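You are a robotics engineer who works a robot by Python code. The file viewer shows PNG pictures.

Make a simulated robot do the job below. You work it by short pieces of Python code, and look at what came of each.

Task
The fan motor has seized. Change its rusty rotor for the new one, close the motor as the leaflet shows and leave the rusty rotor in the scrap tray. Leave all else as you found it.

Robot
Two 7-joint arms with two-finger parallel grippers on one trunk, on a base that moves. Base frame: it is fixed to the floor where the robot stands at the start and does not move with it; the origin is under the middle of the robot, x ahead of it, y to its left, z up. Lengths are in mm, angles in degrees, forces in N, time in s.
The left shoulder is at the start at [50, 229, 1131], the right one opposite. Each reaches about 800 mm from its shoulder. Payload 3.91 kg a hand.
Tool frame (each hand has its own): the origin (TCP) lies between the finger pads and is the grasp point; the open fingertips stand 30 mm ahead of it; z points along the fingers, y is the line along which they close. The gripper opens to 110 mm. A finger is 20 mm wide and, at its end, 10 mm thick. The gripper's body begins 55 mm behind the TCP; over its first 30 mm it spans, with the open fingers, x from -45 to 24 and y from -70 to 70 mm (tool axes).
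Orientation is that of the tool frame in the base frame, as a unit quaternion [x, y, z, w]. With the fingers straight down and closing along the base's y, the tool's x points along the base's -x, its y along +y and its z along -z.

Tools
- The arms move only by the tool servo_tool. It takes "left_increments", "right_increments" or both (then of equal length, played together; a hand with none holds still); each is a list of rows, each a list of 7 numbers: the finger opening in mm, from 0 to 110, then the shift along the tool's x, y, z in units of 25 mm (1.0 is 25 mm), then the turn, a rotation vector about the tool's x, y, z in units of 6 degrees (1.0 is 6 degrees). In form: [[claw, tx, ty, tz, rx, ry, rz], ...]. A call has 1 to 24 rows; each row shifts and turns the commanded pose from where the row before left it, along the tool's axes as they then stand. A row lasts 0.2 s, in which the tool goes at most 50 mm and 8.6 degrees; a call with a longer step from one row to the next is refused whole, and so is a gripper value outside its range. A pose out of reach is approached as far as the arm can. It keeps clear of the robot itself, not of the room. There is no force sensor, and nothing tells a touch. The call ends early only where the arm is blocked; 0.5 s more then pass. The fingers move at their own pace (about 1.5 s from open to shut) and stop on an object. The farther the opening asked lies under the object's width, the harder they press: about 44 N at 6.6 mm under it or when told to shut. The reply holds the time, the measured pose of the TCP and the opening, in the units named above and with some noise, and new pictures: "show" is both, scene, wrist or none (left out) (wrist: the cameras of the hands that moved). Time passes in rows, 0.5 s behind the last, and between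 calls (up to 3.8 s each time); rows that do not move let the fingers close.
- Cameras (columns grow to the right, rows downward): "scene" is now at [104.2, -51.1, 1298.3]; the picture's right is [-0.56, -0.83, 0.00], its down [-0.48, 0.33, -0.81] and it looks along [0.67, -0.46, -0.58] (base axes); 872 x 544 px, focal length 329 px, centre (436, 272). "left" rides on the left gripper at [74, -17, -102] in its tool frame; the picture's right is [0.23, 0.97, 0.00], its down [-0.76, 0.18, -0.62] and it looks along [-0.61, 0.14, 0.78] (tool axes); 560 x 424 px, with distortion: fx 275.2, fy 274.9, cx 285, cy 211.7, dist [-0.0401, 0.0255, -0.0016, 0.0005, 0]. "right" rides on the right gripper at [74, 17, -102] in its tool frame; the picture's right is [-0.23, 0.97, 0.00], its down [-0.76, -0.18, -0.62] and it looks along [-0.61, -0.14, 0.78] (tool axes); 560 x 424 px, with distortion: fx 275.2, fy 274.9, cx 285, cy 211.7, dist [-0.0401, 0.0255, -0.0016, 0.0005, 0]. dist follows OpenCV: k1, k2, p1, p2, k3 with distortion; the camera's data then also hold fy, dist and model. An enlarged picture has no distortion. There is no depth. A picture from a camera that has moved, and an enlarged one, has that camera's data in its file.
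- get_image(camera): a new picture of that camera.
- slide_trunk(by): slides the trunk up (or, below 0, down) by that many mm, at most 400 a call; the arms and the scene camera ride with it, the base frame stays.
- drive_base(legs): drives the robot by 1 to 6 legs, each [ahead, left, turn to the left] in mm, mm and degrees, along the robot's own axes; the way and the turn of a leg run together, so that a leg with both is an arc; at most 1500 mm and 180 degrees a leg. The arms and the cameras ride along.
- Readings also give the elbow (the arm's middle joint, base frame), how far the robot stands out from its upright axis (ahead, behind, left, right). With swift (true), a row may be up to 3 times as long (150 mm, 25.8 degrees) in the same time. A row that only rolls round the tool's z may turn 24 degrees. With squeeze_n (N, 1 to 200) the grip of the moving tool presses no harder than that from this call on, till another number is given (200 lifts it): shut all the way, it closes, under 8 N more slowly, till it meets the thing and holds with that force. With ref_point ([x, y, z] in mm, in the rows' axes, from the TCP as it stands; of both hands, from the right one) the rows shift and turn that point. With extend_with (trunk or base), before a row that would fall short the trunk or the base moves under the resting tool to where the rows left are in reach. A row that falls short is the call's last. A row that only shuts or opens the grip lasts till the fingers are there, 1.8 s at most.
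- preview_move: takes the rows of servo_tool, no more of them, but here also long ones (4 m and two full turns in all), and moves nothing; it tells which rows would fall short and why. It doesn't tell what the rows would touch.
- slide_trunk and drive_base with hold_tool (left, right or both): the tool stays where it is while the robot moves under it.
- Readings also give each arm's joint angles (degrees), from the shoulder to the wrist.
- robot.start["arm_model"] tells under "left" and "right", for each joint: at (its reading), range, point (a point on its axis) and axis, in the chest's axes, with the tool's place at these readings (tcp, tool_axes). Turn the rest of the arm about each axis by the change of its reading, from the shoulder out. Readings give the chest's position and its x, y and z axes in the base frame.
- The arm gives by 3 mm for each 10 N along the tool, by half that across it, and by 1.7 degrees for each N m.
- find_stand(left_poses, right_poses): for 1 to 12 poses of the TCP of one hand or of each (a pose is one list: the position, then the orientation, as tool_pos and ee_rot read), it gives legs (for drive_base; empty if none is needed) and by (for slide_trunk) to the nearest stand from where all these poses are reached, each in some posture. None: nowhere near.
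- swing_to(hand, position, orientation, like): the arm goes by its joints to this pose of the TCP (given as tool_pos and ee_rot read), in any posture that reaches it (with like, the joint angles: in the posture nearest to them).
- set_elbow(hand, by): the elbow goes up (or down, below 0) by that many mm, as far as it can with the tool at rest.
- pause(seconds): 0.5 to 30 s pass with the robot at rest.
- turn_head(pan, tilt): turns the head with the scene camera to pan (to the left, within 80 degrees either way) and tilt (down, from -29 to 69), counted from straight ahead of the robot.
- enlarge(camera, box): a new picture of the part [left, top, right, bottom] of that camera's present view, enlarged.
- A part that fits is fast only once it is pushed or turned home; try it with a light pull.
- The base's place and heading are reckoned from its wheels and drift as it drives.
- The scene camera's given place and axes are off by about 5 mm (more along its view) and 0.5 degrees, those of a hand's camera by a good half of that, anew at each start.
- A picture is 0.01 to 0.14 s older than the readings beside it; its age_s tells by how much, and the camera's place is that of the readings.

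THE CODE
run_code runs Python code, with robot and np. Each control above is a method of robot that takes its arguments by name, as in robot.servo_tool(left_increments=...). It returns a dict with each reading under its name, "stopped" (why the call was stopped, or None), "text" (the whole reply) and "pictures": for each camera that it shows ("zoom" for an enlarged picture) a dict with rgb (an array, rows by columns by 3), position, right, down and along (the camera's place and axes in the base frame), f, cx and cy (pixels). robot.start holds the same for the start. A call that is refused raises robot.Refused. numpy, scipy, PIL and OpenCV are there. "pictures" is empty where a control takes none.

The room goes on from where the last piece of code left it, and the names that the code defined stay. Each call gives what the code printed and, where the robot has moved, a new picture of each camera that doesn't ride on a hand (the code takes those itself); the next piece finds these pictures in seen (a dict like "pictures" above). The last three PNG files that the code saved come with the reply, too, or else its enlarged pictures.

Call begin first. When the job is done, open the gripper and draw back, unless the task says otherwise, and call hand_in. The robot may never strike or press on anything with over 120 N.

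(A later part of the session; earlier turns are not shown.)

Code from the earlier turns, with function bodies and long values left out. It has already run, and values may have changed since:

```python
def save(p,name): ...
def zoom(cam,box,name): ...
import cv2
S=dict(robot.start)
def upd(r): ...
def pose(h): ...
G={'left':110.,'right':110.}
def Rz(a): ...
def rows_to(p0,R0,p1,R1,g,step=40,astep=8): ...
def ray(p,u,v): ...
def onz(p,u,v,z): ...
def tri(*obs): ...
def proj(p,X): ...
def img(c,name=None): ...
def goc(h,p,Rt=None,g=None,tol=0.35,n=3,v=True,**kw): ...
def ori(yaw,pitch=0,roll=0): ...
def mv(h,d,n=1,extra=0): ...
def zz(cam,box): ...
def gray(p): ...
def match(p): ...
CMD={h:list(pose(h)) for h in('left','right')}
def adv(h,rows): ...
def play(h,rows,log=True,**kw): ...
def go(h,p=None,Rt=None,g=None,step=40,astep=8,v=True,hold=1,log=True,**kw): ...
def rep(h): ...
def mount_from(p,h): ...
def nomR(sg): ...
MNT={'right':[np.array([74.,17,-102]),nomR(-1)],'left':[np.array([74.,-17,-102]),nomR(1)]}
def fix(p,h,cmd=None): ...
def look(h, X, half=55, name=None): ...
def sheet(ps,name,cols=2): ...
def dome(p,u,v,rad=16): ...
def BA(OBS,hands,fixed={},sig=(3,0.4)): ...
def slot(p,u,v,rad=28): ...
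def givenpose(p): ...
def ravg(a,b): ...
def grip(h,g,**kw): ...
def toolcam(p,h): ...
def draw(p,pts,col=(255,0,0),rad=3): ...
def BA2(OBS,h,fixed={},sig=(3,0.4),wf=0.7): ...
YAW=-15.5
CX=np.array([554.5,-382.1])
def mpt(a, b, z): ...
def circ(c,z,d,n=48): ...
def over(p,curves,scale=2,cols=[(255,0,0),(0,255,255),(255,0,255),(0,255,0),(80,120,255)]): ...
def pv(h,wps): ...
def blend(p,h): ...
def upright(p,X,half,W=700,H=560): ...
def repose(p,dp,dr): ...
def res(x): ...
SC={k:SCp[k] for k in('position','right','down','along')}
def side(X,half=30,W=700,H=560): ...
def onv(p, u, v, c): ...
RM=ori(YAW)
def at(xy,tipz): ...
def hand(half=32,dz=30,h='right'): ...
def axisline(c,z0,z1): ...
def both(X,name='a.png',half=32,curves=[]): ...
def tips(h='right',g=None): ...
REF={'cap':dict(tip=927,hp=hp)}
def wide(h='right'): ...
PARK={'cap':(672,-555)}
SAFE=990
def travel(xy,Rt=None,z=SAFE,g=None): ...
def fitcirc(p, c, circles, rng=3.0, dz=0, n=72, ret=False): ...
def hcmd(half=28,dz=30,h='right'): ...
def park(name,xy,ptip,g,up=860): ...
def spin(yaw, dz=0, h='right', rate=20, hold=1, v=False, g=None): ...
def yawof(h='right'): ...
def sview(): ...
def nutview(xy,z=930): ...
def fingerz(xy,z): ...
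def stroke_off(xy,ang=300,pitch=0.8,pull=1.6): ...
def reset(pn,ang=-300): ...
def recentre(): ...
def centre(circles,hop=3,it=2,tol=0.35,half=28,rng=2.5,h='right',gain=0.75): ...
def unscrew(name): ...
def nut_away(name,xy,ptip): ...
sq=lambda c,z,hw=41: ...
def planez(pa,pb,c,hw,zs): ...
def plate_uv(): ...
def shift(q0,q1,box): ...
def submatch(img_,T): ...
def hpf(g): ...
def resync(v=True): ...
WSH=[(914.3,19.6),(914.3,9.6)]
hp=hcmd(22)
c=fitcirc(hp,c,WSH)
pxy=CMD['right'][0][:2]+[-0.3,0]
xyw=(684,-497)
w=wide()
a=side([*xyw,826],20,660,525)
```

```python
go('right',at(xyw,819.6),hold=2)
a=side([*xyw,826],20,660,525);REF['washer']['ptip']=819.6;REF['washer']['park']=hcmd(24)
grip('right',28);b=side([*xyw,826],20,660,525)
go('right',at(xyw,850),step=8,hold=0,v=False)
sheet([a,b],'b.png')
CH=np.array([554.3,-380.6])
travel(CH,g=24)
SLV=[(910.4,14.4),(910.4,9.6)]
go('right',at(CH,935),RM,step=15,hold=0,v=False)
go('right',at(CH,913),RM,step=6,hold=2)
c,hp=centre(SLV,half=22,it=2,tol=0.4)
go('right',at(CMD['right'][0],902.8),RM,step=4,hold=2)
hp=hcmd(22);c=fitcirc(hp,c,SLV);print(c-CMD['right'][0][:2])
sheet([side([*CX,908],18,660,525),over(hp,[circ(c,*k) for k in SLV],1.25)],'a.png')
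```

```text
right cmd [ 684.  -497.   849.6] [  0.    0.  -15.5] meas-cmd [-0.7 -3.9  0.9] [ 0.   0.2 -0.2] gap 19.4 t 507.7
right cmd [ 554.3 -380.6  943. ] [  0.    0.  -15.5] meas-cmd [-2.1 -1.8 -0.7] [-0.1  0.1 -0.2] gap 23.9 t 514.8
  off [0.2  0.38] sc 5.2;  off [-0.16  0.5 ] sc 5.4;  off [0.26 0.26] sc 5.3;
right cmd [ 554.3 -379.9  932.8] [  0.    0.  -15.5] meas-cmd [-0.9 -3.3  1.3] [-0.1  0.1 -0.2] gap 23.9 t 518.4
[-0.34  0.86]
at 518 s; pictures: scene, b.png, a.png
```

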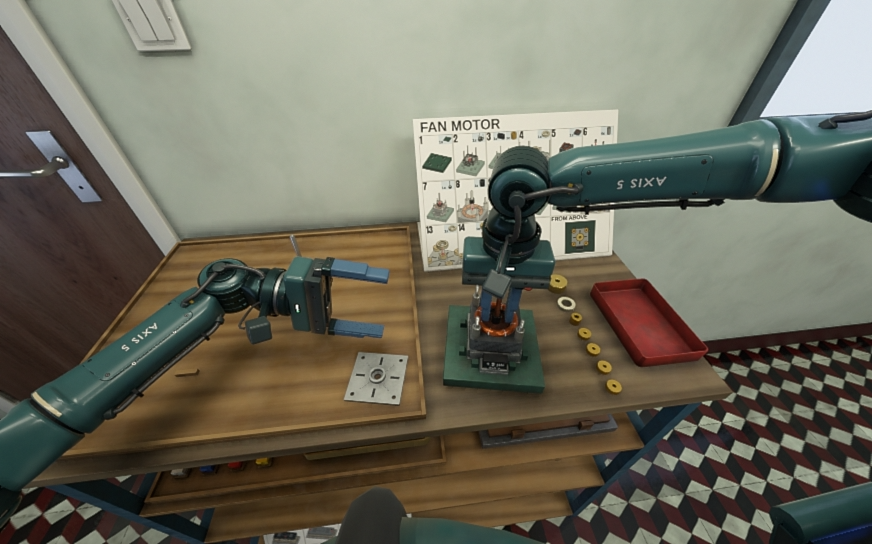

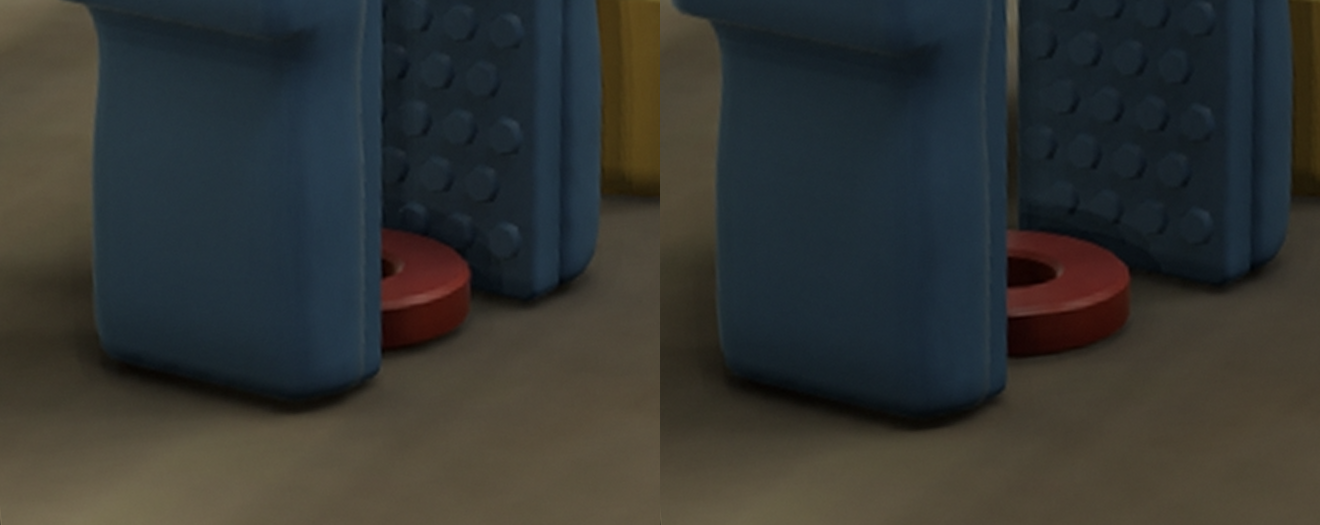

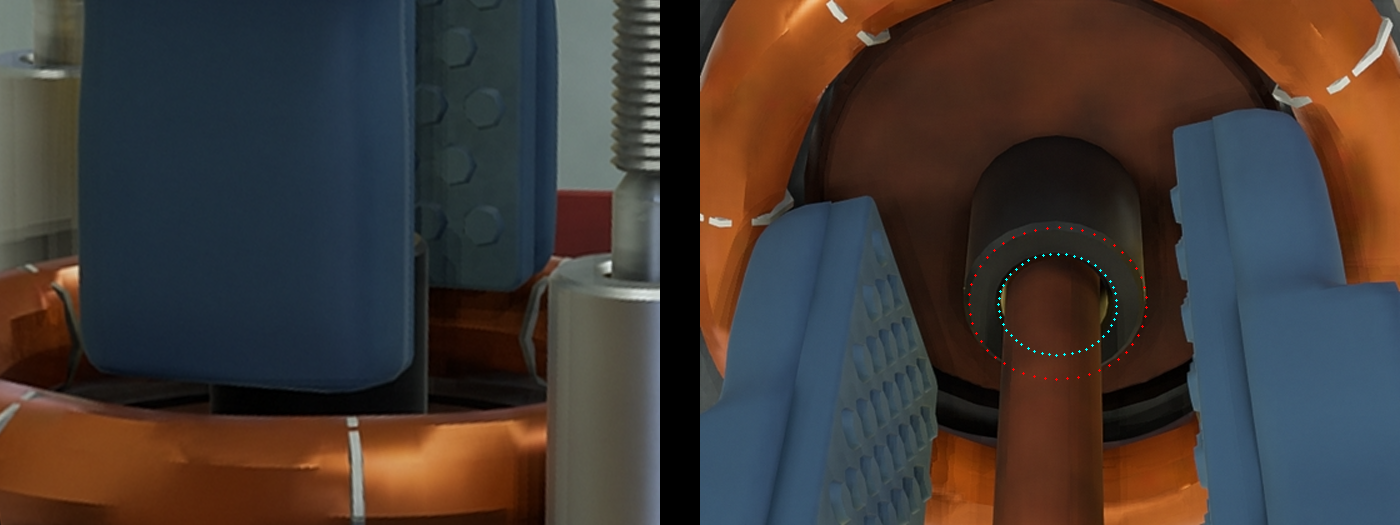

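```python
pxy=CMD['right'][0][:2].copy()
grip('right',0,squeeze_n=12);rep('right')
REF['sleeve']=dict(tip=902.8,xy=pxy.copy(),hp=hcmd(24))
go('right',at(pxy,928),step=3,hold=1)
a=side([*CX,918],22,660,525)
sheet([a,hcmd(24)],'a.png')
```

```text
right cmd [ 554.3 -379.9  932.8] [  0.    0.  -15.5] meas-cmd [-0.5 -3.4  0.2] [-0.1  0.1 -0.2] gap 14.0 t 519.5
right cmd [ 554.3 -379.9  958. ] [  0.    0.  -15.5] meas-cmd [ 0.1 -1.3  0.6] [-0.1  0.1 -0.2] gap 14.0 t 521.7
at 522 s; pictures: scene, a.png
```

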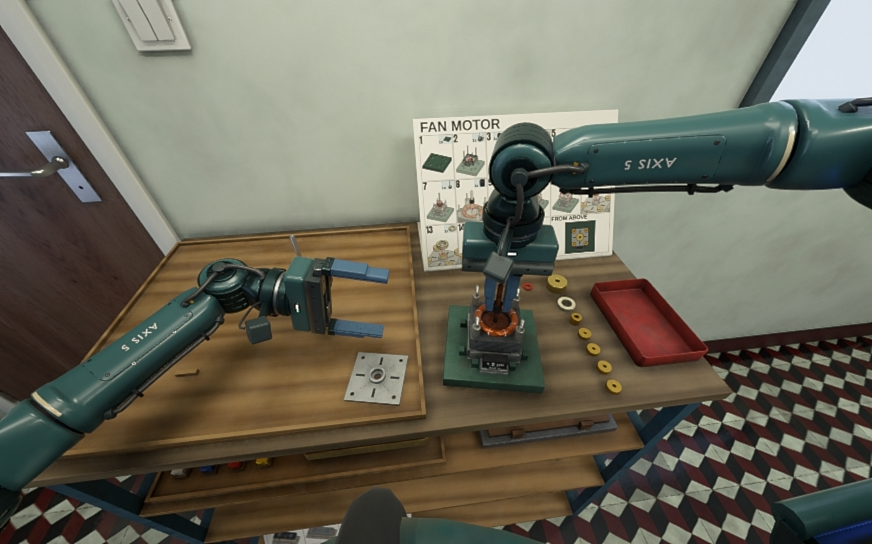

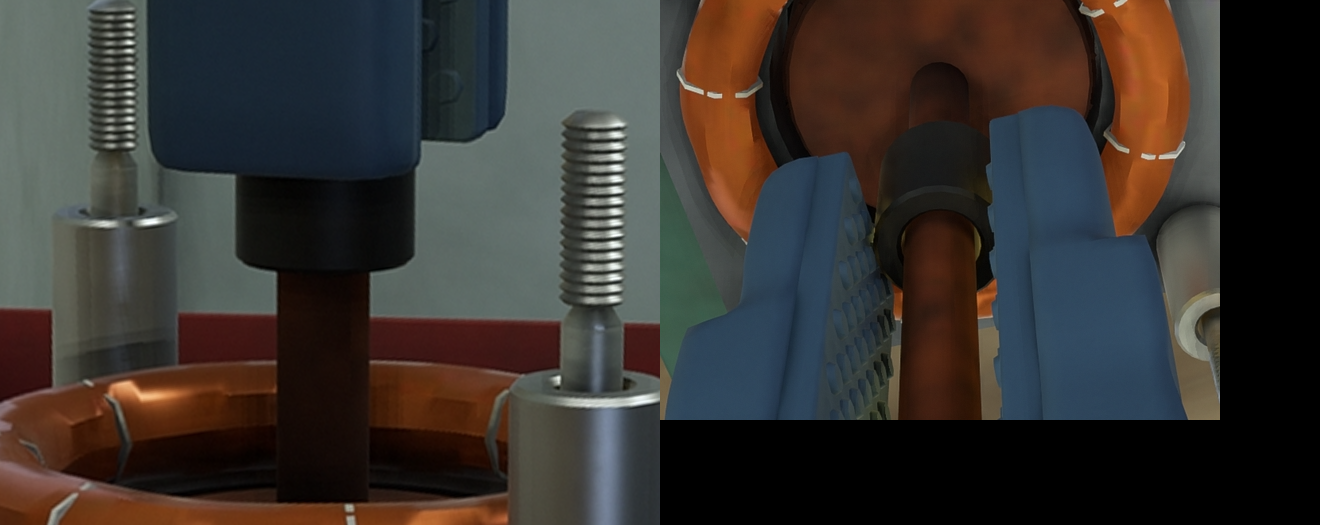

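```python
go('right',at(pxy,SAFE+3),step=5,hold=0,v=False)
park('sleeve',(650,-500),829.4,24)
```

```text
right cmd [ 650.  -500.   859.4] [  0.    0.  -15.5] meas-cmd [-2.4 -2.4  0.6] [-0.1  0.1 -0.2] gap 14.0 t 529.2
at 531 s; pictures: scene, a.png
```

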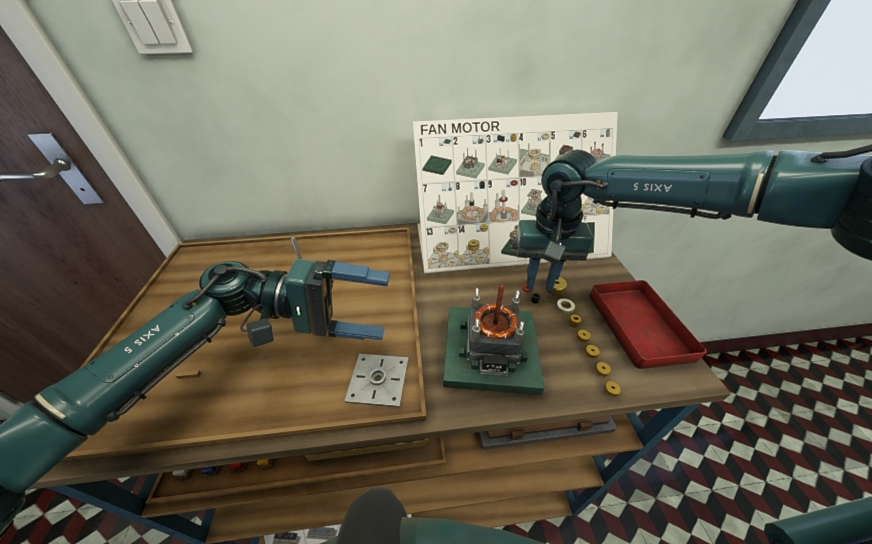

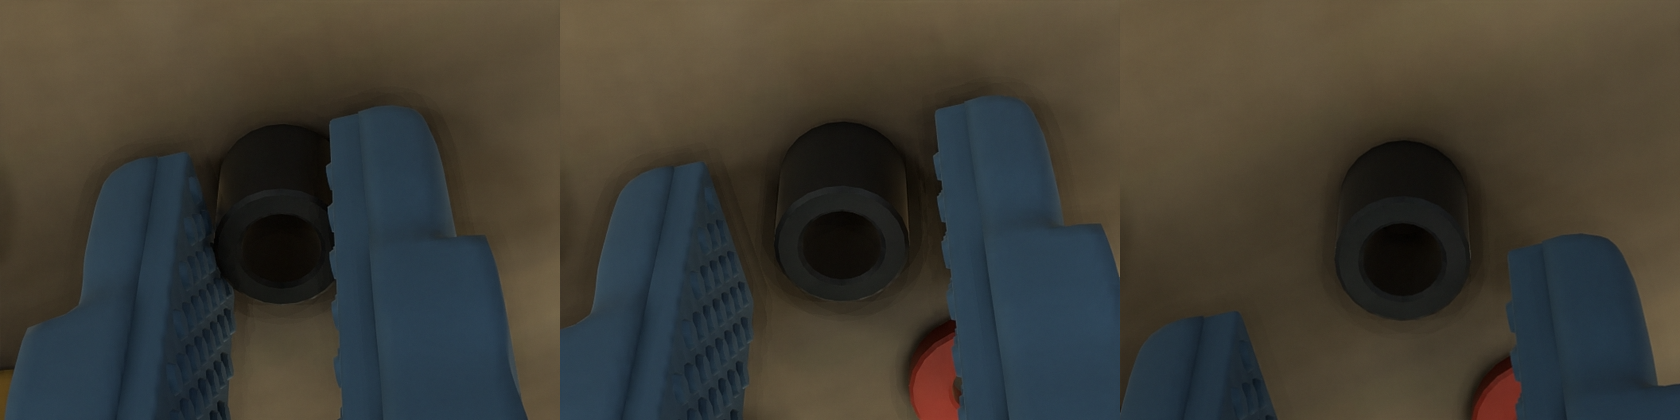

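```python
travel((560,-640),g=24)
go('right',at((560,-640),SAFE),RM,hold=2)
w1=wide()
go('right',at((500,-640),SAFE),RM,hold=2)
w2=wide()
sheet([over(w1,[],1.7),over(w2,[],1.7)],'a.png')
Rp=ori(YAW,-35)
pp=np.array([554.3,-379.8,935])-12*Rp.apply([0,0,1])
Rmid=ori(-100,0);Rfin=ori(-183,50)
pv('right',[(pp+[0,0,80],Rp),(pp,Rp),(pp+[0,0,115],Rp),([520,-600,1060],Rmid),([505,-660,1000],ori(-183,10)),([505,-660,850],Rfin)])
```

```text
right cmd [ 560. -640. 1020.] [  0.    0.  -15.5] meas-cmd [-2.4 -0.3 -0.1] [-0.2  0.1 -0.2] gap 24.3 t 534.4
right cmd [ 500. -640. 1020.] [  0.    0.  -15.5] meas-cmd [-2.5 -3.9  2. ] [-0.2  0.1 -0.2] gap 24.3 t 535.3
Traceback (most recent call last):
  File "code76", line 11, in <module>
    pv('right',[(pp+[0,0,80],Rp),(pp,Rp),(pp+[0,0,115],Rp),([520,-600,1060],Rmid),([505,-660,1000],ori(-183,10)),([505,-660,850],Rfin)])
    ~~^^^^^^^^^^^^^^^^^^^^^^^^^^^^^^^^^^^^^^^^^^^^^^^^^^^^^^^^^^^^^^^^^^^^^^^^^^^^^^^^^^^^^^^^^^^^^^^^^^^^^^^^^^^^^^^^^^^^^^^^^^^^^^^^^^
  File "code28", line 6, in pv
    t=robot.preview_move(**{h+'_increments':rows})['text'];print(len(rows),t)
      ~~~~~~~~~~~~~~~~~~^^^^^^^^^^^^^^^^^^^^^^^^^^
Refused: the rows must be a list of 1 to 24 entries
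at 535 s; pictures: scene, a.png
```

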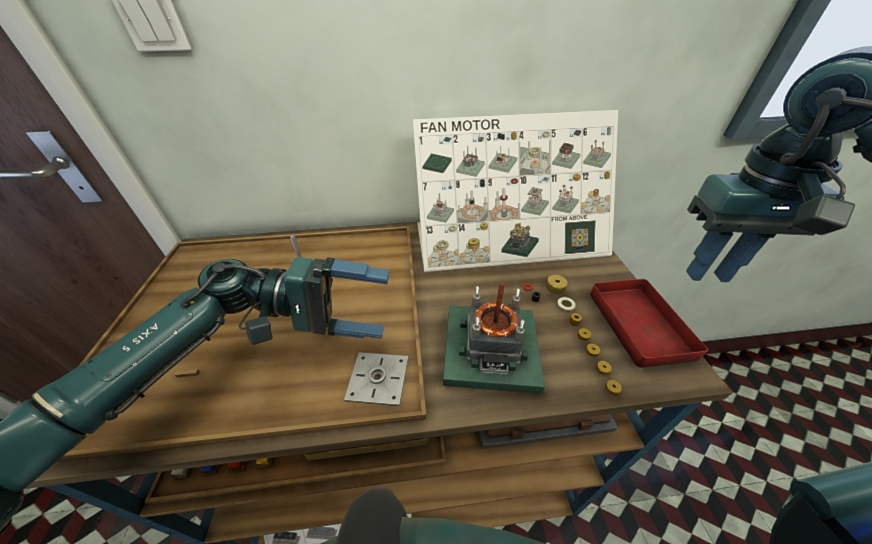

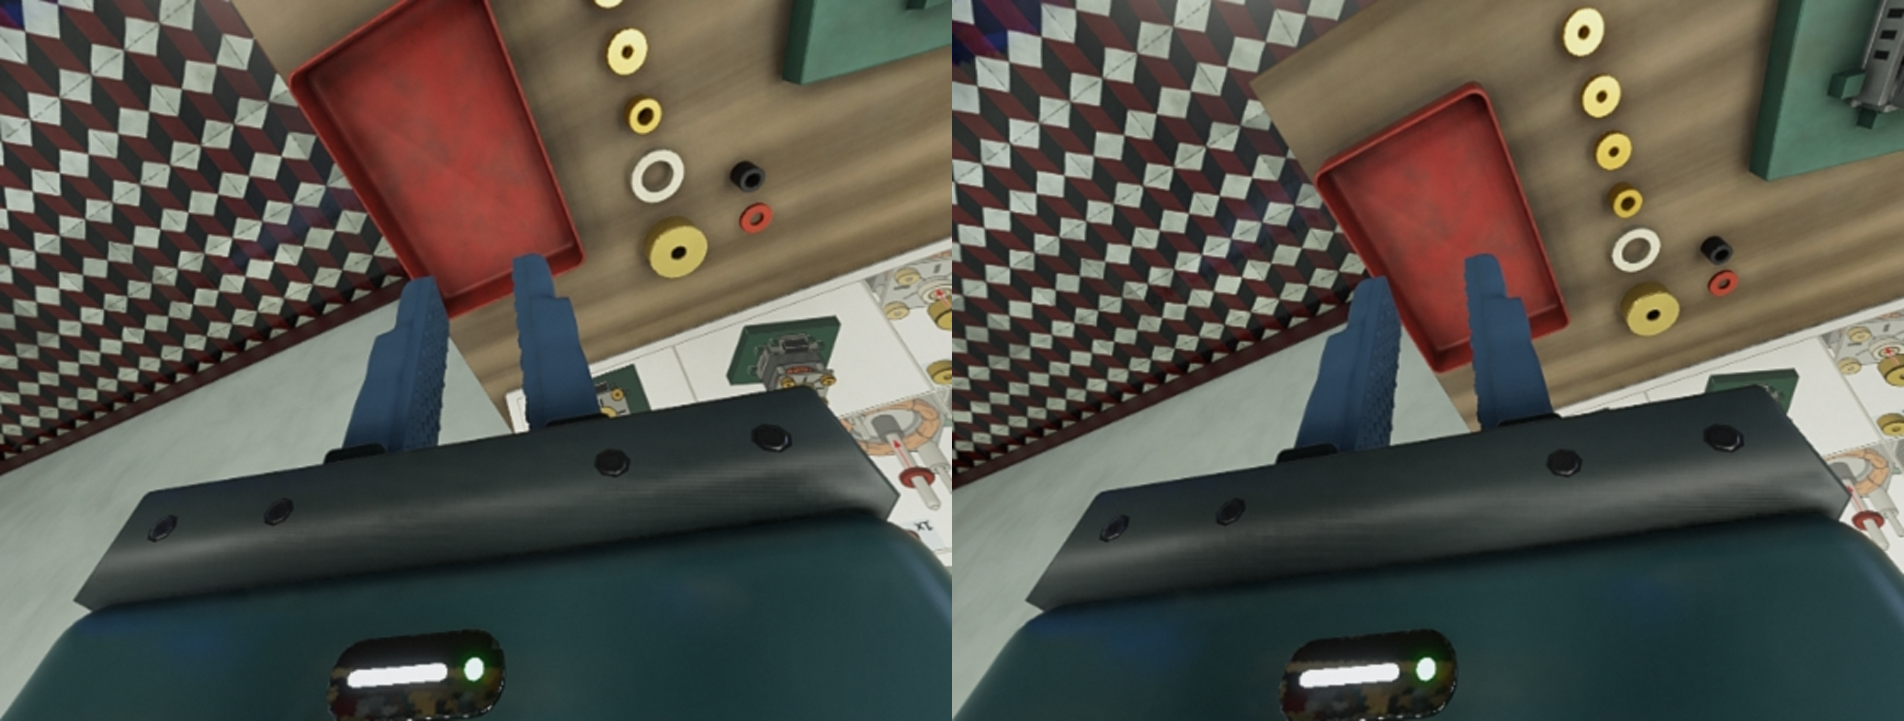

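```python
k=1/1.7
for n,a,b in(('NR',(290,76),(1315-952,176)),('FL',(585,262),(1570-952,326)),('FR',(445,322),(1437-952,375))):
    print(n,tri((w1,a[0]*k,a[1]*k),(w2,b[0]*k,b[1]*k)))
for n,b in(('NR',(1315-952,176)),('NL',(1482-952,81)),('FL',(1570-952,326)),('FR',(1437-952,375))): print(n,np.round(onz(w2,b[0]*k,b[1]*k,846),1))
def pv(h,wps,step=150,astep=30):
    p,Rr=CMD[h];rows=[]
    for q,Rq in wps:
        rows+=rows_to(p,Rr,q,Rq,G[h],step=step,astep=astep);p,Rr=np.array(q,float),Rq;print(len(rows),end=' ')
    t=robot.preview_move(**{h+'_increments':rows})['text'];print(t)
pv('right',[(pp+[0,0,80],Rp),(pp,Rp),(pp+[0,0,115],Rp),([520,-600,1060],Rmid),([505,-660,1000],ori(-183,10)),([505,-660,850],Rfin)])
```

```text
NR (array([ 471.3, -705.4,  847.5]), [0.04, 0.04])
FL (array([ 641.5, -610.9,  854. ]), [0.45, 0.45])
FR (array([ 642.7, -718.8,  844.5]), [0.42, 0.42])
NR [ 471.5 -706.   846. ]
NL [ 475.4 -599.1  846. ]
FL [ 647.7 -610.7  846. ]
FR [ 641.7 -718.6  846. ]
2 3 4 8 11 13 every row is in reach
at 535 s; pictures: scene
```

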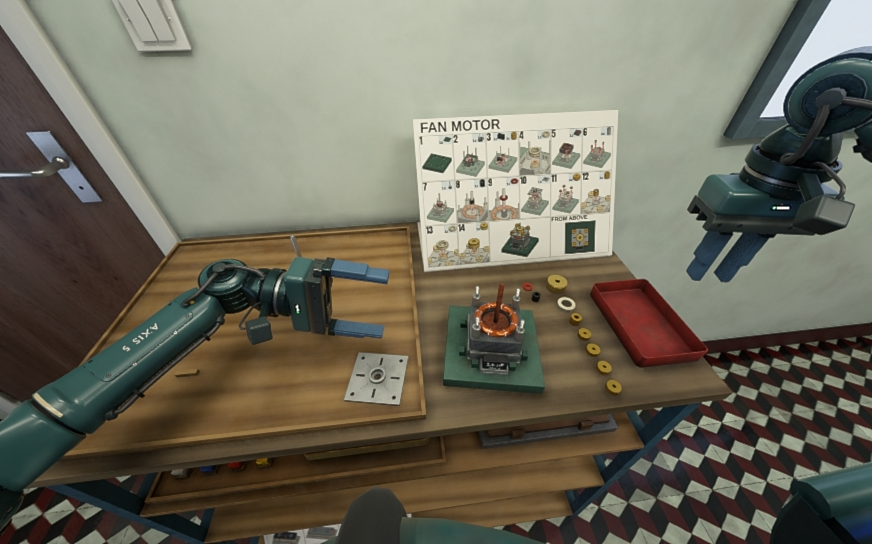

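```python
go('right',pp+[0,0,85],Rp,g=22,step=30,hold=1)
go('right',pp+[0,0,40],Rp,step=15,hold=2)
h1=look('right',[554.3,-379.8,950],35)
go('right',pp,Rp,step=8,hold=2)
resync()
h2=look('right',[554.3,-379.8,935],35)
ax=axisline((554.3,-379.8),893,975)
sheet([side([*CX,935],40,560,420),over(h1,[ax],1),over(h2,[ax],1)],'a.png',3)
```

```text
right cmd [ 547.7 -378.  1029.8] [  0.  -35.  -15.5] meas-cmd [-2.3 -0.1  0.6] [-0.1 -0.1 -0.6] gap 22.7 t 537.8
right cmd [ 547.7 -378.   984.8] [ -0.  -35.  -15.5] meas-cmd [-2.6 -1.7  0.6] [-0.2 -0.2 -0.6] gap 21.7 t 539.4
right cmd [ 547.7 -378.   944.8] [ -0.  -35.  -15.5] meas-cmd [-2.1 -1.   1.5] [-0.2 -0.2 -0.6] gap 21.7 t 540.9
resync [-0.18 -0.06] 0.93
at 541 s; pictures: scene, a.png
```

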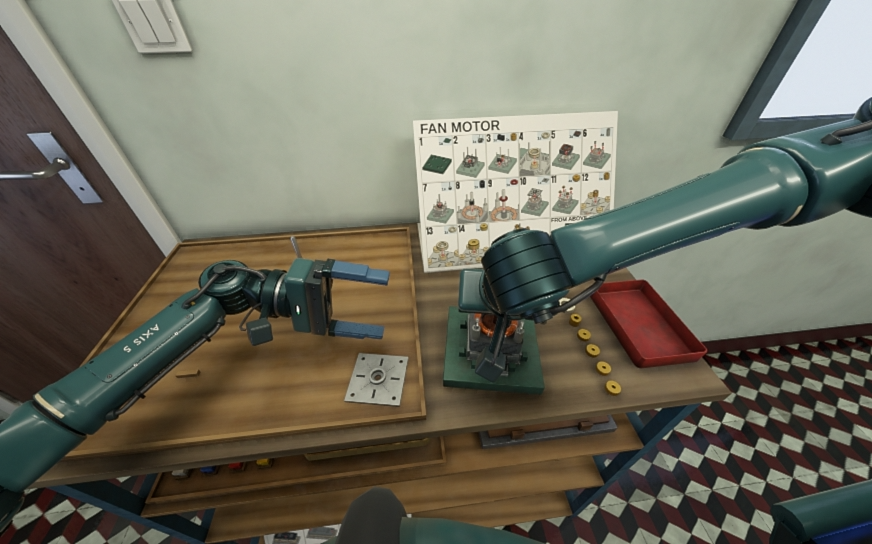

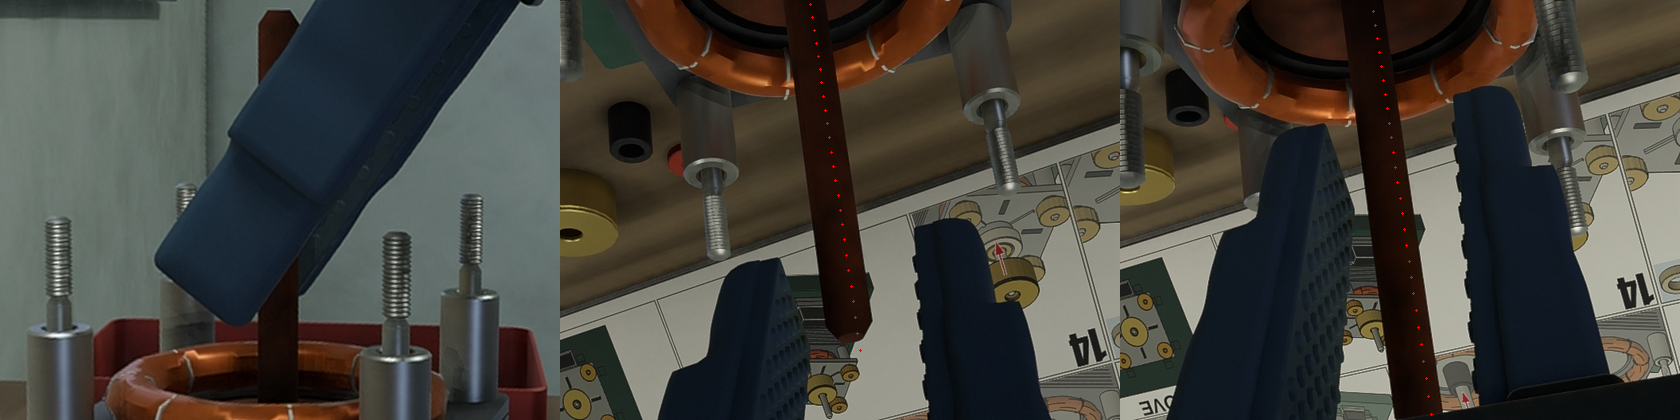

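```python
pp2=pp+Rp.apply([0,-1.5,0])
go('right',pp2+[0,0,3],hold=0,v=False);go('right',pp2,hold=2)
grip('right',0,squeeze_n=45);rep('right')
a=side([*CX,925],55,760,560)
go('right',pp2+[0,0,7],step=2.5,hold=2)
b=side([*CX,925],55,760,560)
sheet([a,b],'a.png')
```

```text
right cmd [ 547.3 -379.4  944.8] [ -0.  -35.  -15.5] meas-cmd [-0.4 -1.3  0.9] [-0.1 -0.1 -0.6] gap 21.7 t 542.1
right cmd [ 547.3 -379.4  944.8] [ -0.  -35.  -15.5] meas-cmd [-0.3 -1.2  1. ] [-0.2 -0.2 -0.6] gap 7.3 t 542.9
right cmd [ 547.3 -379.4  951.8] [ -0.  -35.  -15.5] meas-cmd [-0.1 -1.4 -0.4] [-0.1 -0.1 -0.6] gap 7.2 t 544.0
at 544 s; pictures: scene, a.png
```

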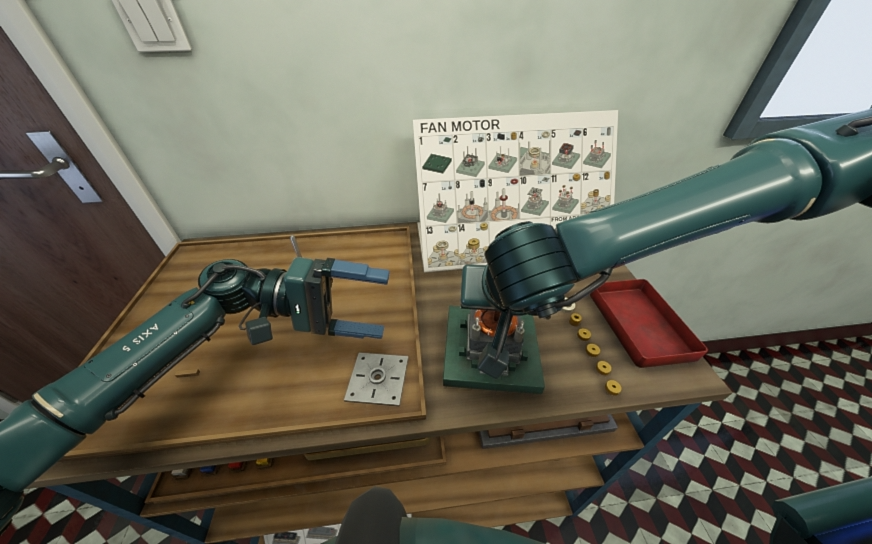

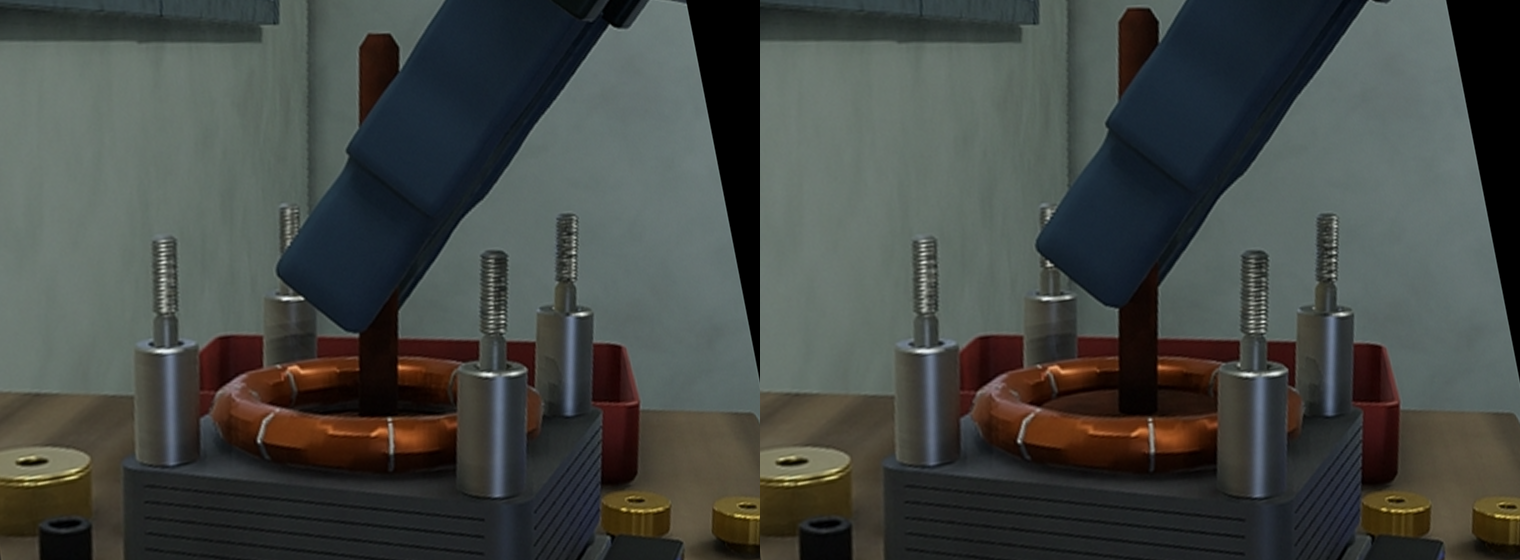

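```python
go('right',pp2+[0,0,35],step=3,hold=1)
a=side([*CX,935],55,760,560)
go('right',pp2+[0,0,75],step=5,hold=1)
b=side([*CX,945],55,760,560)
sheet([a,b],'a.png')
```

```text
right cmd [ 547.3 -379.4  979.8] [ -0.  -35.  -15.5] meas-cmd [-1.7 -2.1  0.9] [-0.1 -0.1 -0.6] gap 7.2 t 546.5
right cmd [ 547.3 -379.4 1019.8] [ -0.  -35.  -15.5] meas-cmd [-1.5 -2.6  0.8] [-0.1 -0.1 -0.6] gap 7.2 t 548.8
at 549 s; pictures: scene, a.png
```

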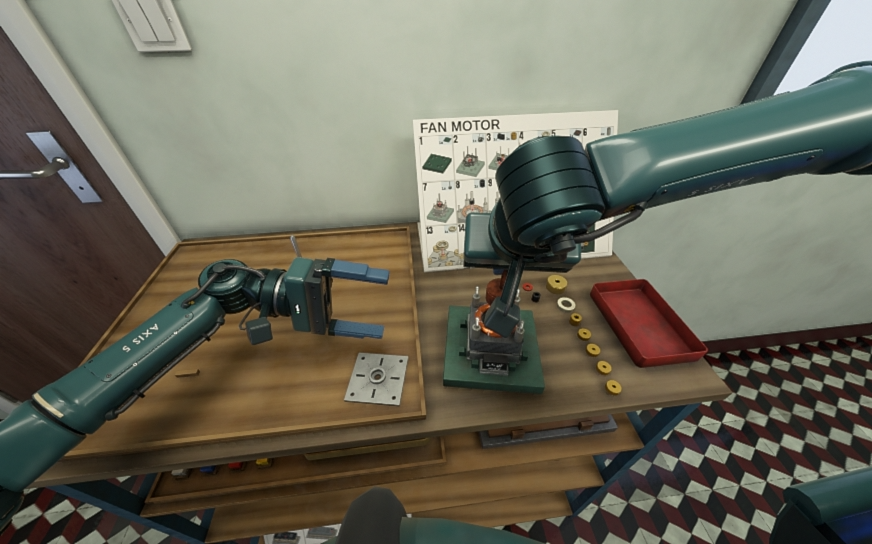

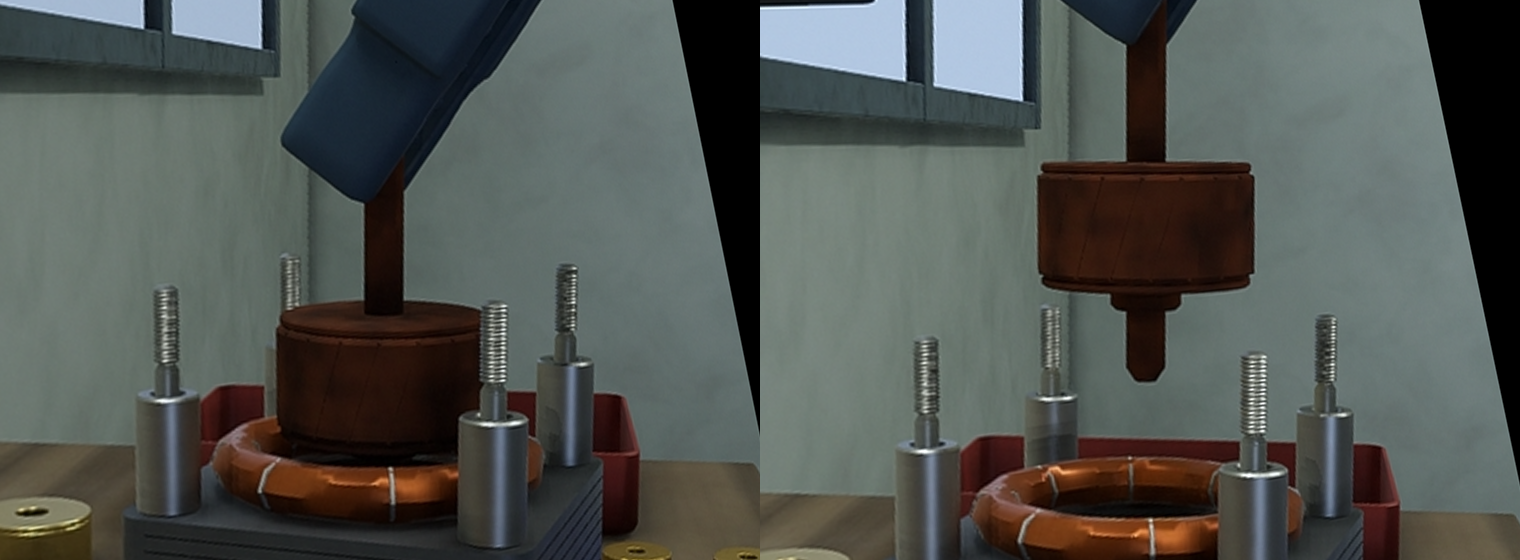

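```python
go('right',pp2+[0,0,115],step=12,hold=0,v=False)
go('right',[520,-560,1060],ori(-60,-35),step=25,hold=0,v=False)
go('right',[520,-640,1050],ori(-183.7,-35),step=25,hold=1)
print(S['right_joint angles'],S['right_elbow'])
Rfin=ori(-183.7,50)
pfin=np.array([535.6,-656,849.5])-12*Rfin.apply([0,0,1])
go('right',[520,-655,1000],ori(-183.7,10),step=15,astep=5,hold=0,v=False)
go('right',pfin+[0,0,60],Rfin,step=15,astep=5,hold=2)
print(S['right_joint angles'],S['right_elbow'])
save(look('scene',[545,-655,880],90),'a.png');save(wide(),'b.png')
```

```text
right cmd [ 520. -640. 1050.] [  0.  -35.  176.3] meas-cmd [-2.7 -1.9 -0.6] [-0.1 -0.1 -0.7] gap 7.2 t 555.8
[130.1, 54.8, -138.1, 78.8, -55.2, 115.2, 18.7] [332.8, -696.8, 1240.6]
right cmd [ 526.4 -655.4  917.2] [  0.   50.  176.3] meas-cmd [-2.9 -2.2  0.7] [ 0.1  0.3 -0.3] gap 7.2 t 560.7
[113.0, 109.7, -127.3, 129.8, -137.8, 41.4, 43.7] [101.1, -746.6, 1080.4]
at 561 s; pictures: scene, a.png, b.png
```

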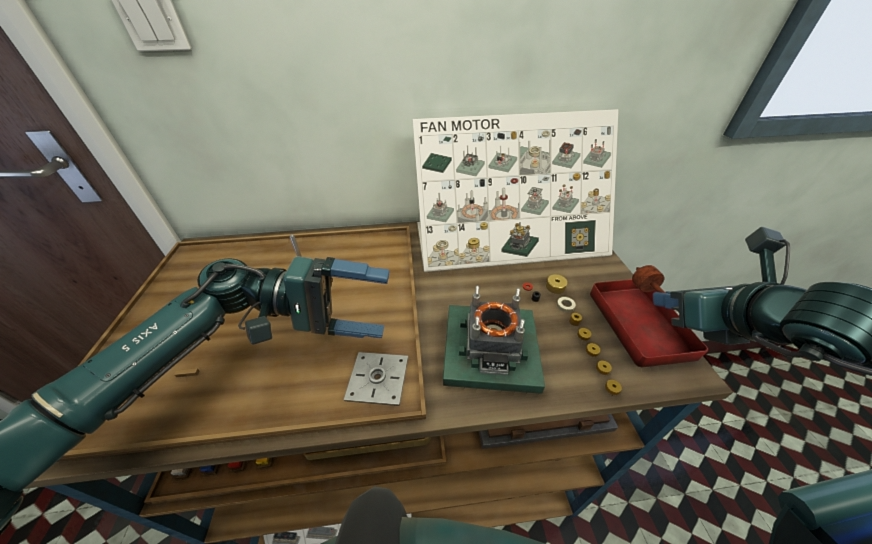

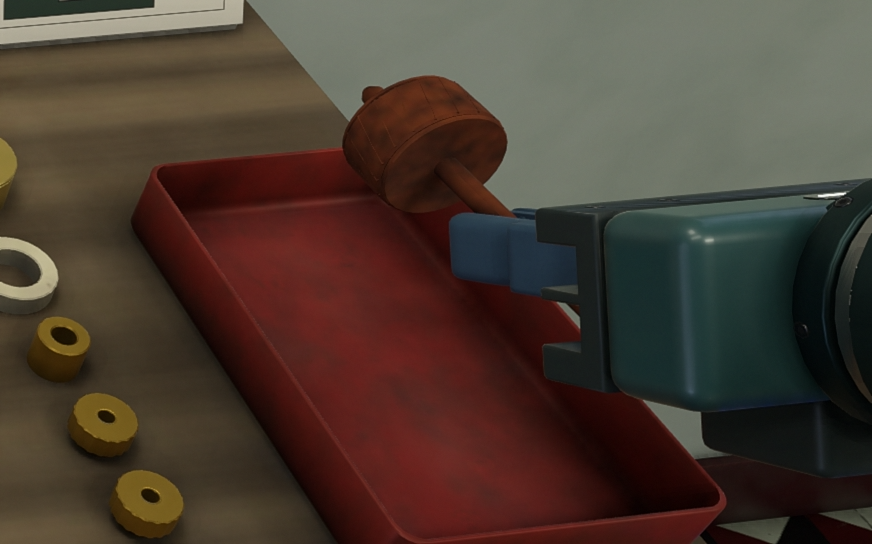

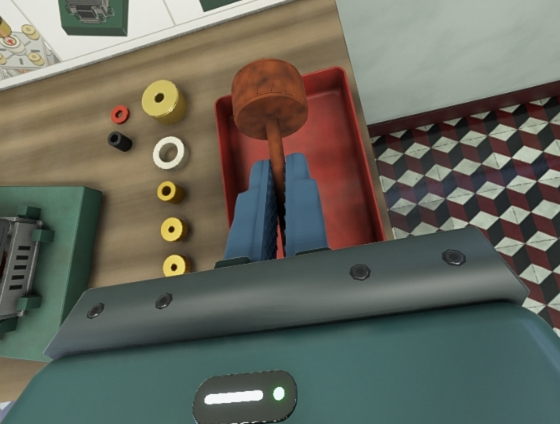

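```python
def rotor_curves():
    p,Rr=CMD['right'];g=p+Rr.apply([0,0,12]);d=Rr.apply(Rp.inv().apply([0,0,-1.]))
    e1=np.cross(d,[0,1,0]);e1/=np.linalg.norm(e1);e2=np.cross(d,e1);t=np.linspace(0,2*np.pi,40)
    return [np.array([g+d*s+21.2*(np.cos(a)*e1+np.sin(a)*e2) for a in t]) for s in(41.7,66)]
go('right',pfin+[0,0,8],Rfin,step=8,hold=2)
h1=look('right',[580,-658,848],45);cv=rotor_curves()
sheet([over(h1,cv,1.3),look('scene',[545,-655,850],70)],'a.png')
```

```text
right cmd [ 526.4 -655.4  865.2] [  0.   50.  176.3] meas-cmd [-2.8 -2.7  0.4] [ 0.1  0.3 -0.3] gap 7.2 t 562.6
at 563 s; pictures: scene, a.png
```

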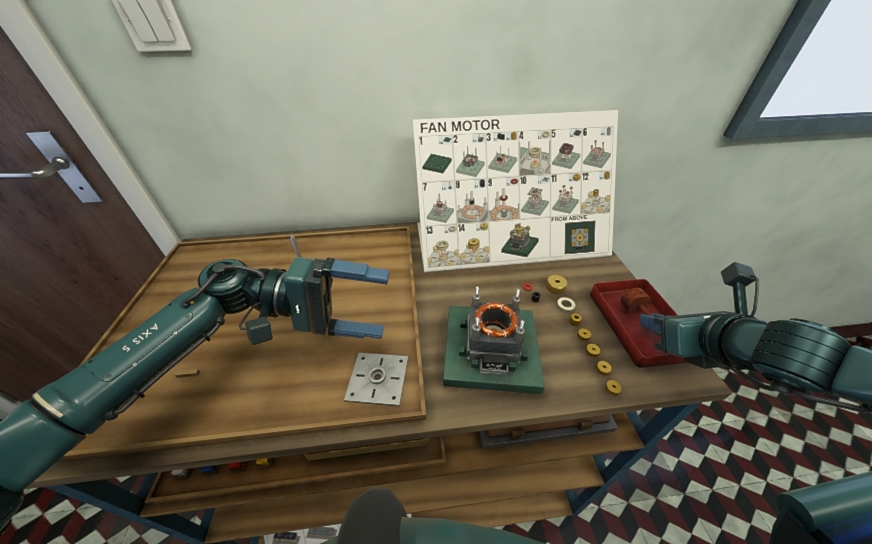

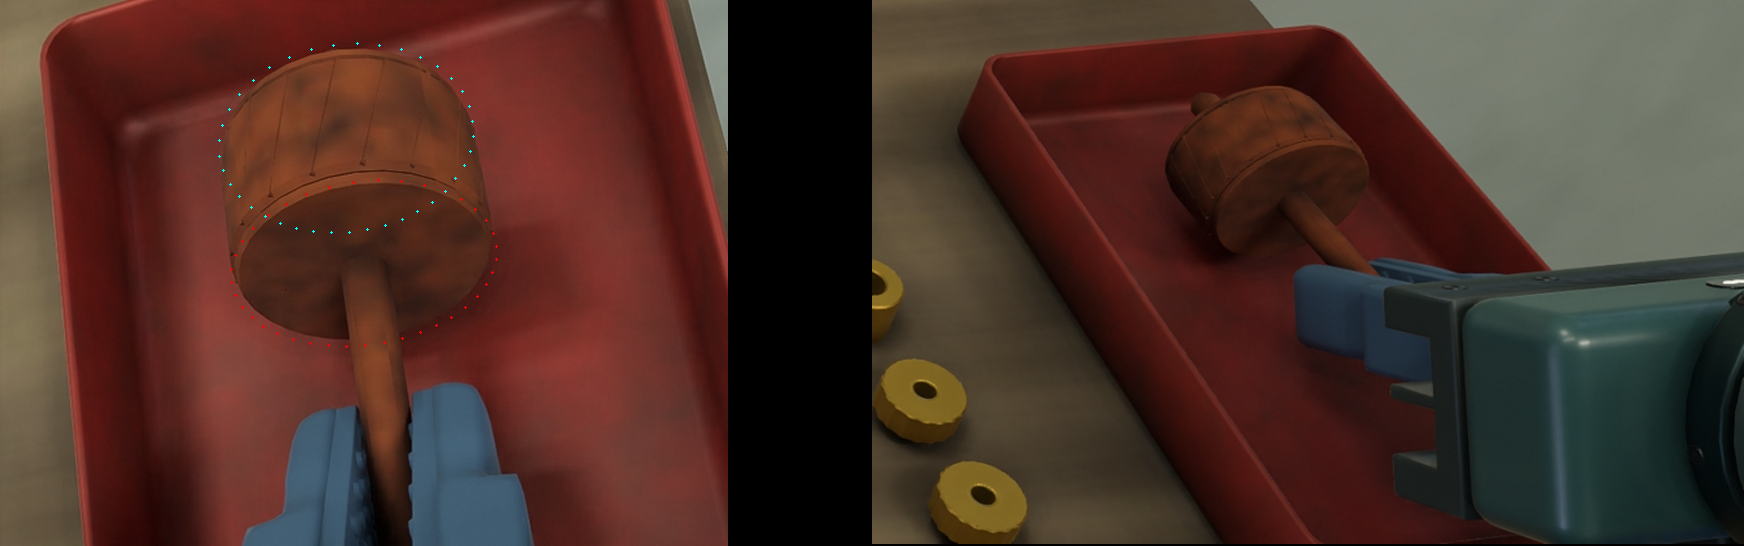

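```python
prev=pose('right')[0];q0=look('scene',[590,-658,845],40)
for dz in(5.5,3,0.5,-2):
    go('right',pfin+[0,0,dz],hold=2,v=False);m=pose('right')[0];q1=look('scene',[590,-658,845],40)
    sh=shift(q0,q1,(330,170,520,330));print(dz,np.round(m-prev,1),sh,S['chest position'])
    if abs(sh[1])<4 and np.abs(m-prev).max()<1.2: break
    prev=m;q0=q1
h1=look('right',[580,-658,848],45)
sheet([over(h1,rotor_curves(),1.3),look('scene',[545,-655,850],70)],'a.png')
```

```text
5.5 [ 0.   0.8 -3.1] (np.float64(-7.0), np.float64(12.0), 0.98) [126.5, -222.3, 1129.4]
3 [-0.6 -0.9 -1.7] (np.float64(-6.0), np.float64(10.0), 0.98) [126.5, -222.3, 1129.4]
0.5 [-0.1  0.8 -3. ] (np.float64(-9.0), np.float64(6.0), 0.99) [126.4, -222.2, 1129.5]
-2 [-0.3  0.9  0.9] (np.float64(-1.0), np.float64(2.0), 0.99) [126.6, -221.7, 1128.6]
at 566 s; pictures: scene, a.png
```

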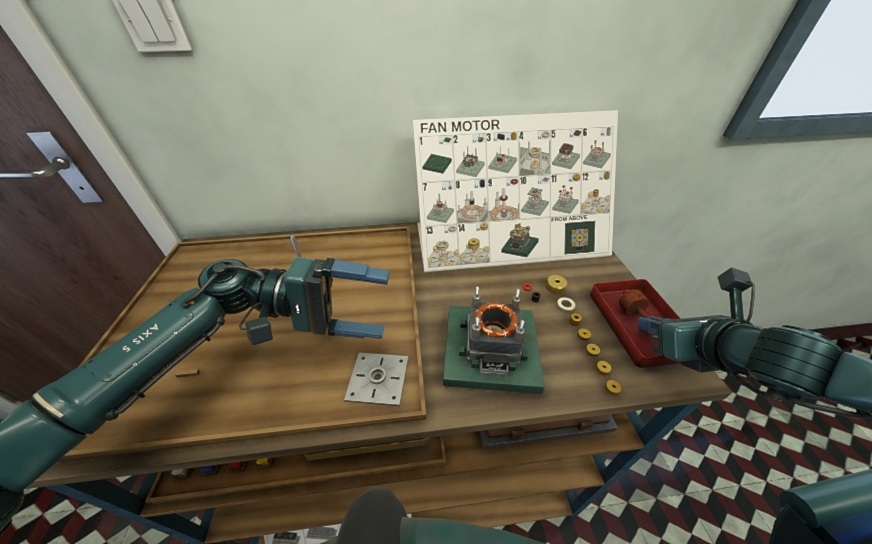

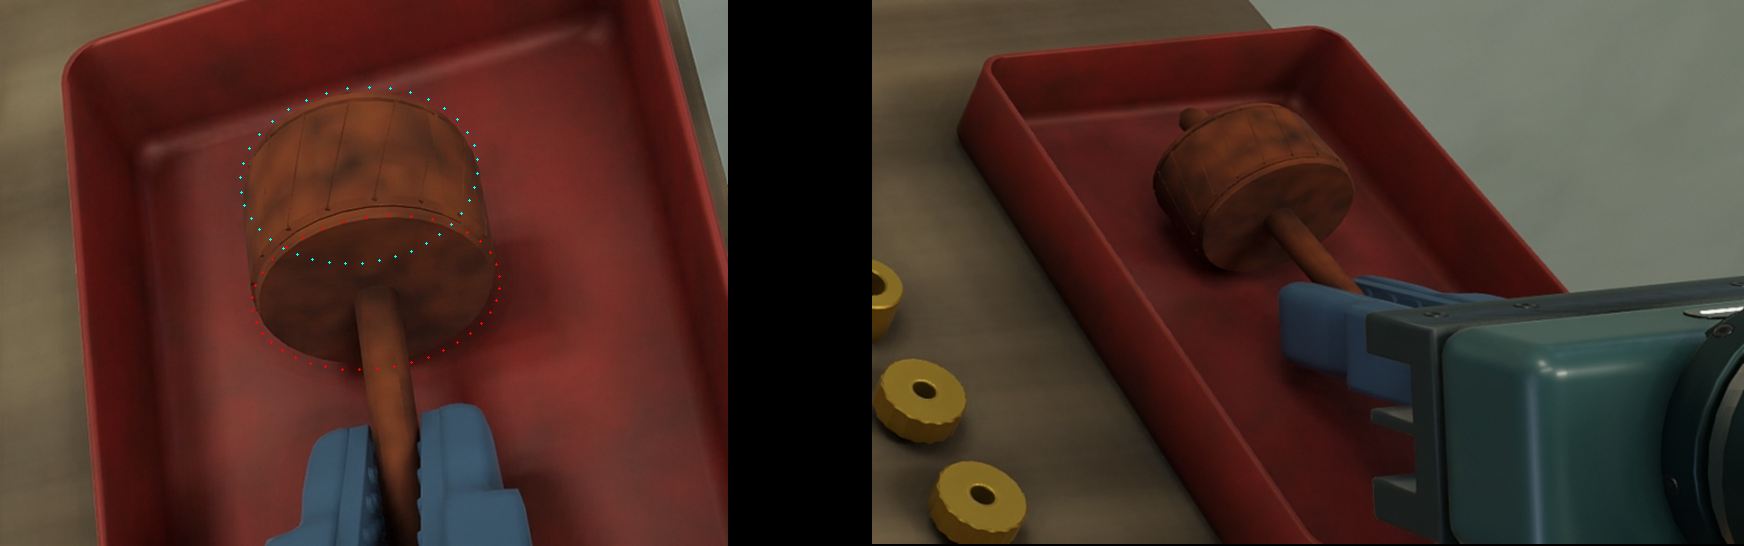

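```python
go('right',pfin+[0,0,0],hold=1,v=False)
grip('right',13);upd(robot.pause(seconds=1.0))
grip('right',26);upd(robot.pause(seconds=1.0))
a=look('scene',[545,-655,850],70)
go('right',pfin+[-10,0,70],step=8,hold=0,v=False)
go('right',[520,-655,1010],ori(-183.7,0),step=20,hold=0)
spin(168.2,rate=23,hold=1);rep('right');print(S['right_joint angles'])
sheet([a,look('scene',[545,-655,850],70)],'a.png')
```

```text
right cmd [ 520. -655. 1010.] [  0.   -0.  176.3] meas-cmd [-3.9 -1.1 -2.1] [ 0.1 -0.  -0.2] gap 26.0 t 573.9
right cmd [ 520. -655. 1010.] [ -0.    0.  -15.5] meas-cmd [-3.5 -2.  -1.9] [ 0.1 -0.2 -0.2] gap 26.0 t 575.9
[101.9, 82.1, -91.3, 105.2, -85.7, 99.4, -140.9]
at 576 s; pictures: scene, a.png
```

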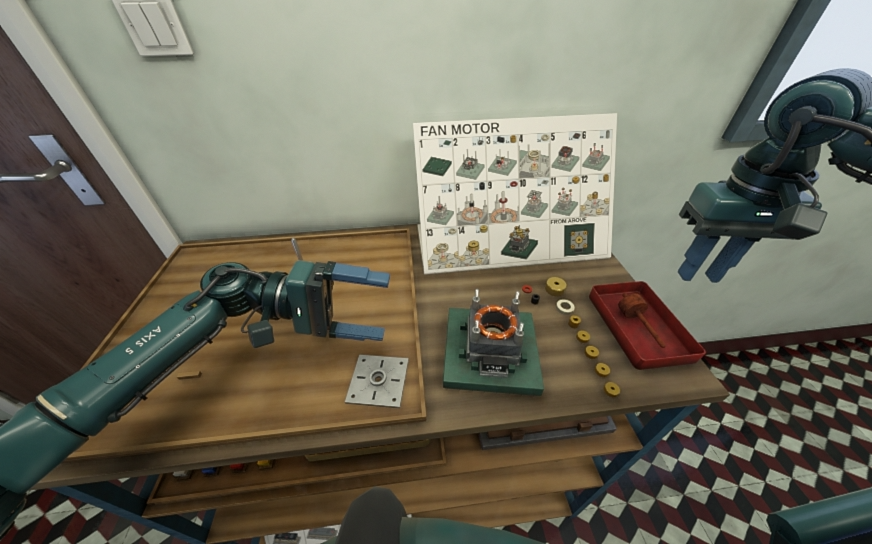

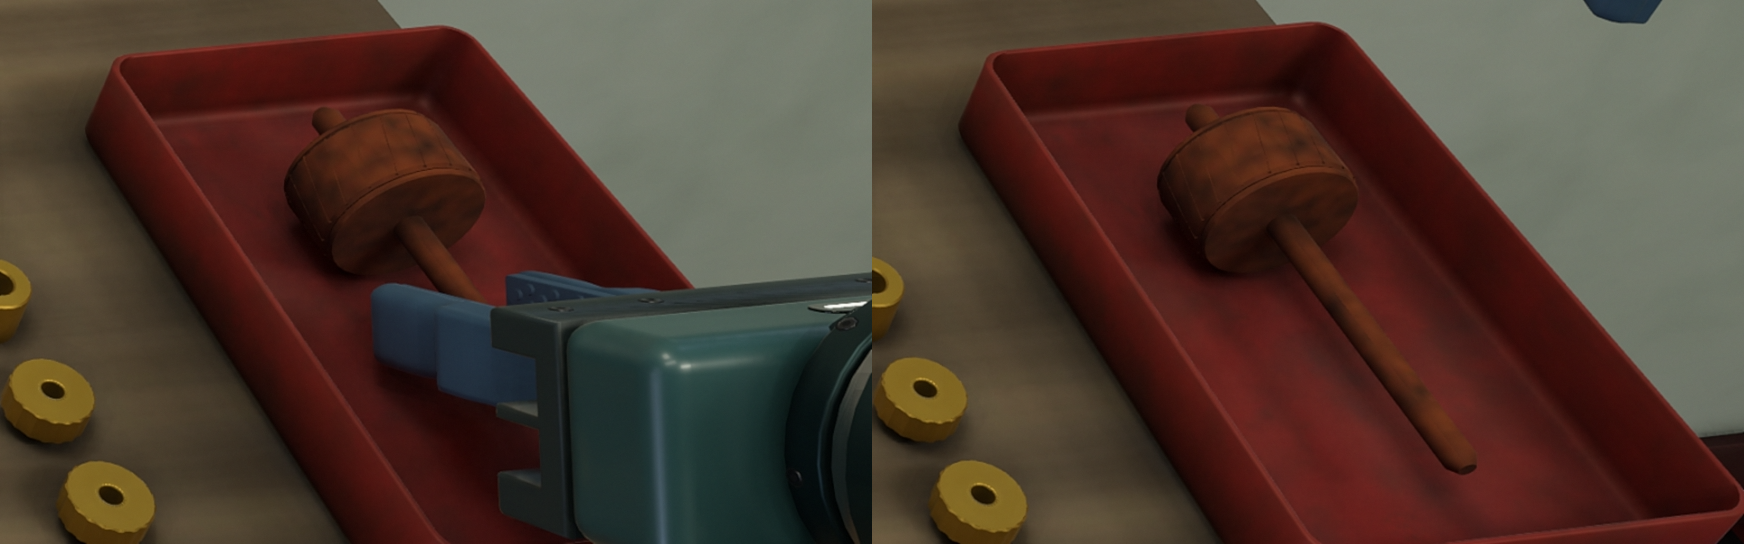

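```python
Rt=ori(YAW,15);pc=np.array([*CX,1110])-Rt.apply(MNT['right'][0])
go('right',[560,-500,1030],RM,g=60,hold=0,v=False)
go('right',pc,Rt,hold=2)
bore=blend(look('right',[*CX,880],52),'right')
sheet([over(bore,[circ(CX,865,18),circ(CX,865,9.4),circ(CX,865,32),circ(CX,893,45)],2)],'a.png',1)
```

```text
right cmd [ 595.9 -414.1  987.8] [ -0.   15.  -15.5] meas-cmd [-1.7 -3.3 -1.2] [-0.1 -0.1 -0.4] gap 60.3 t 579.1
at 579 s; pictures: scene, a.png
```

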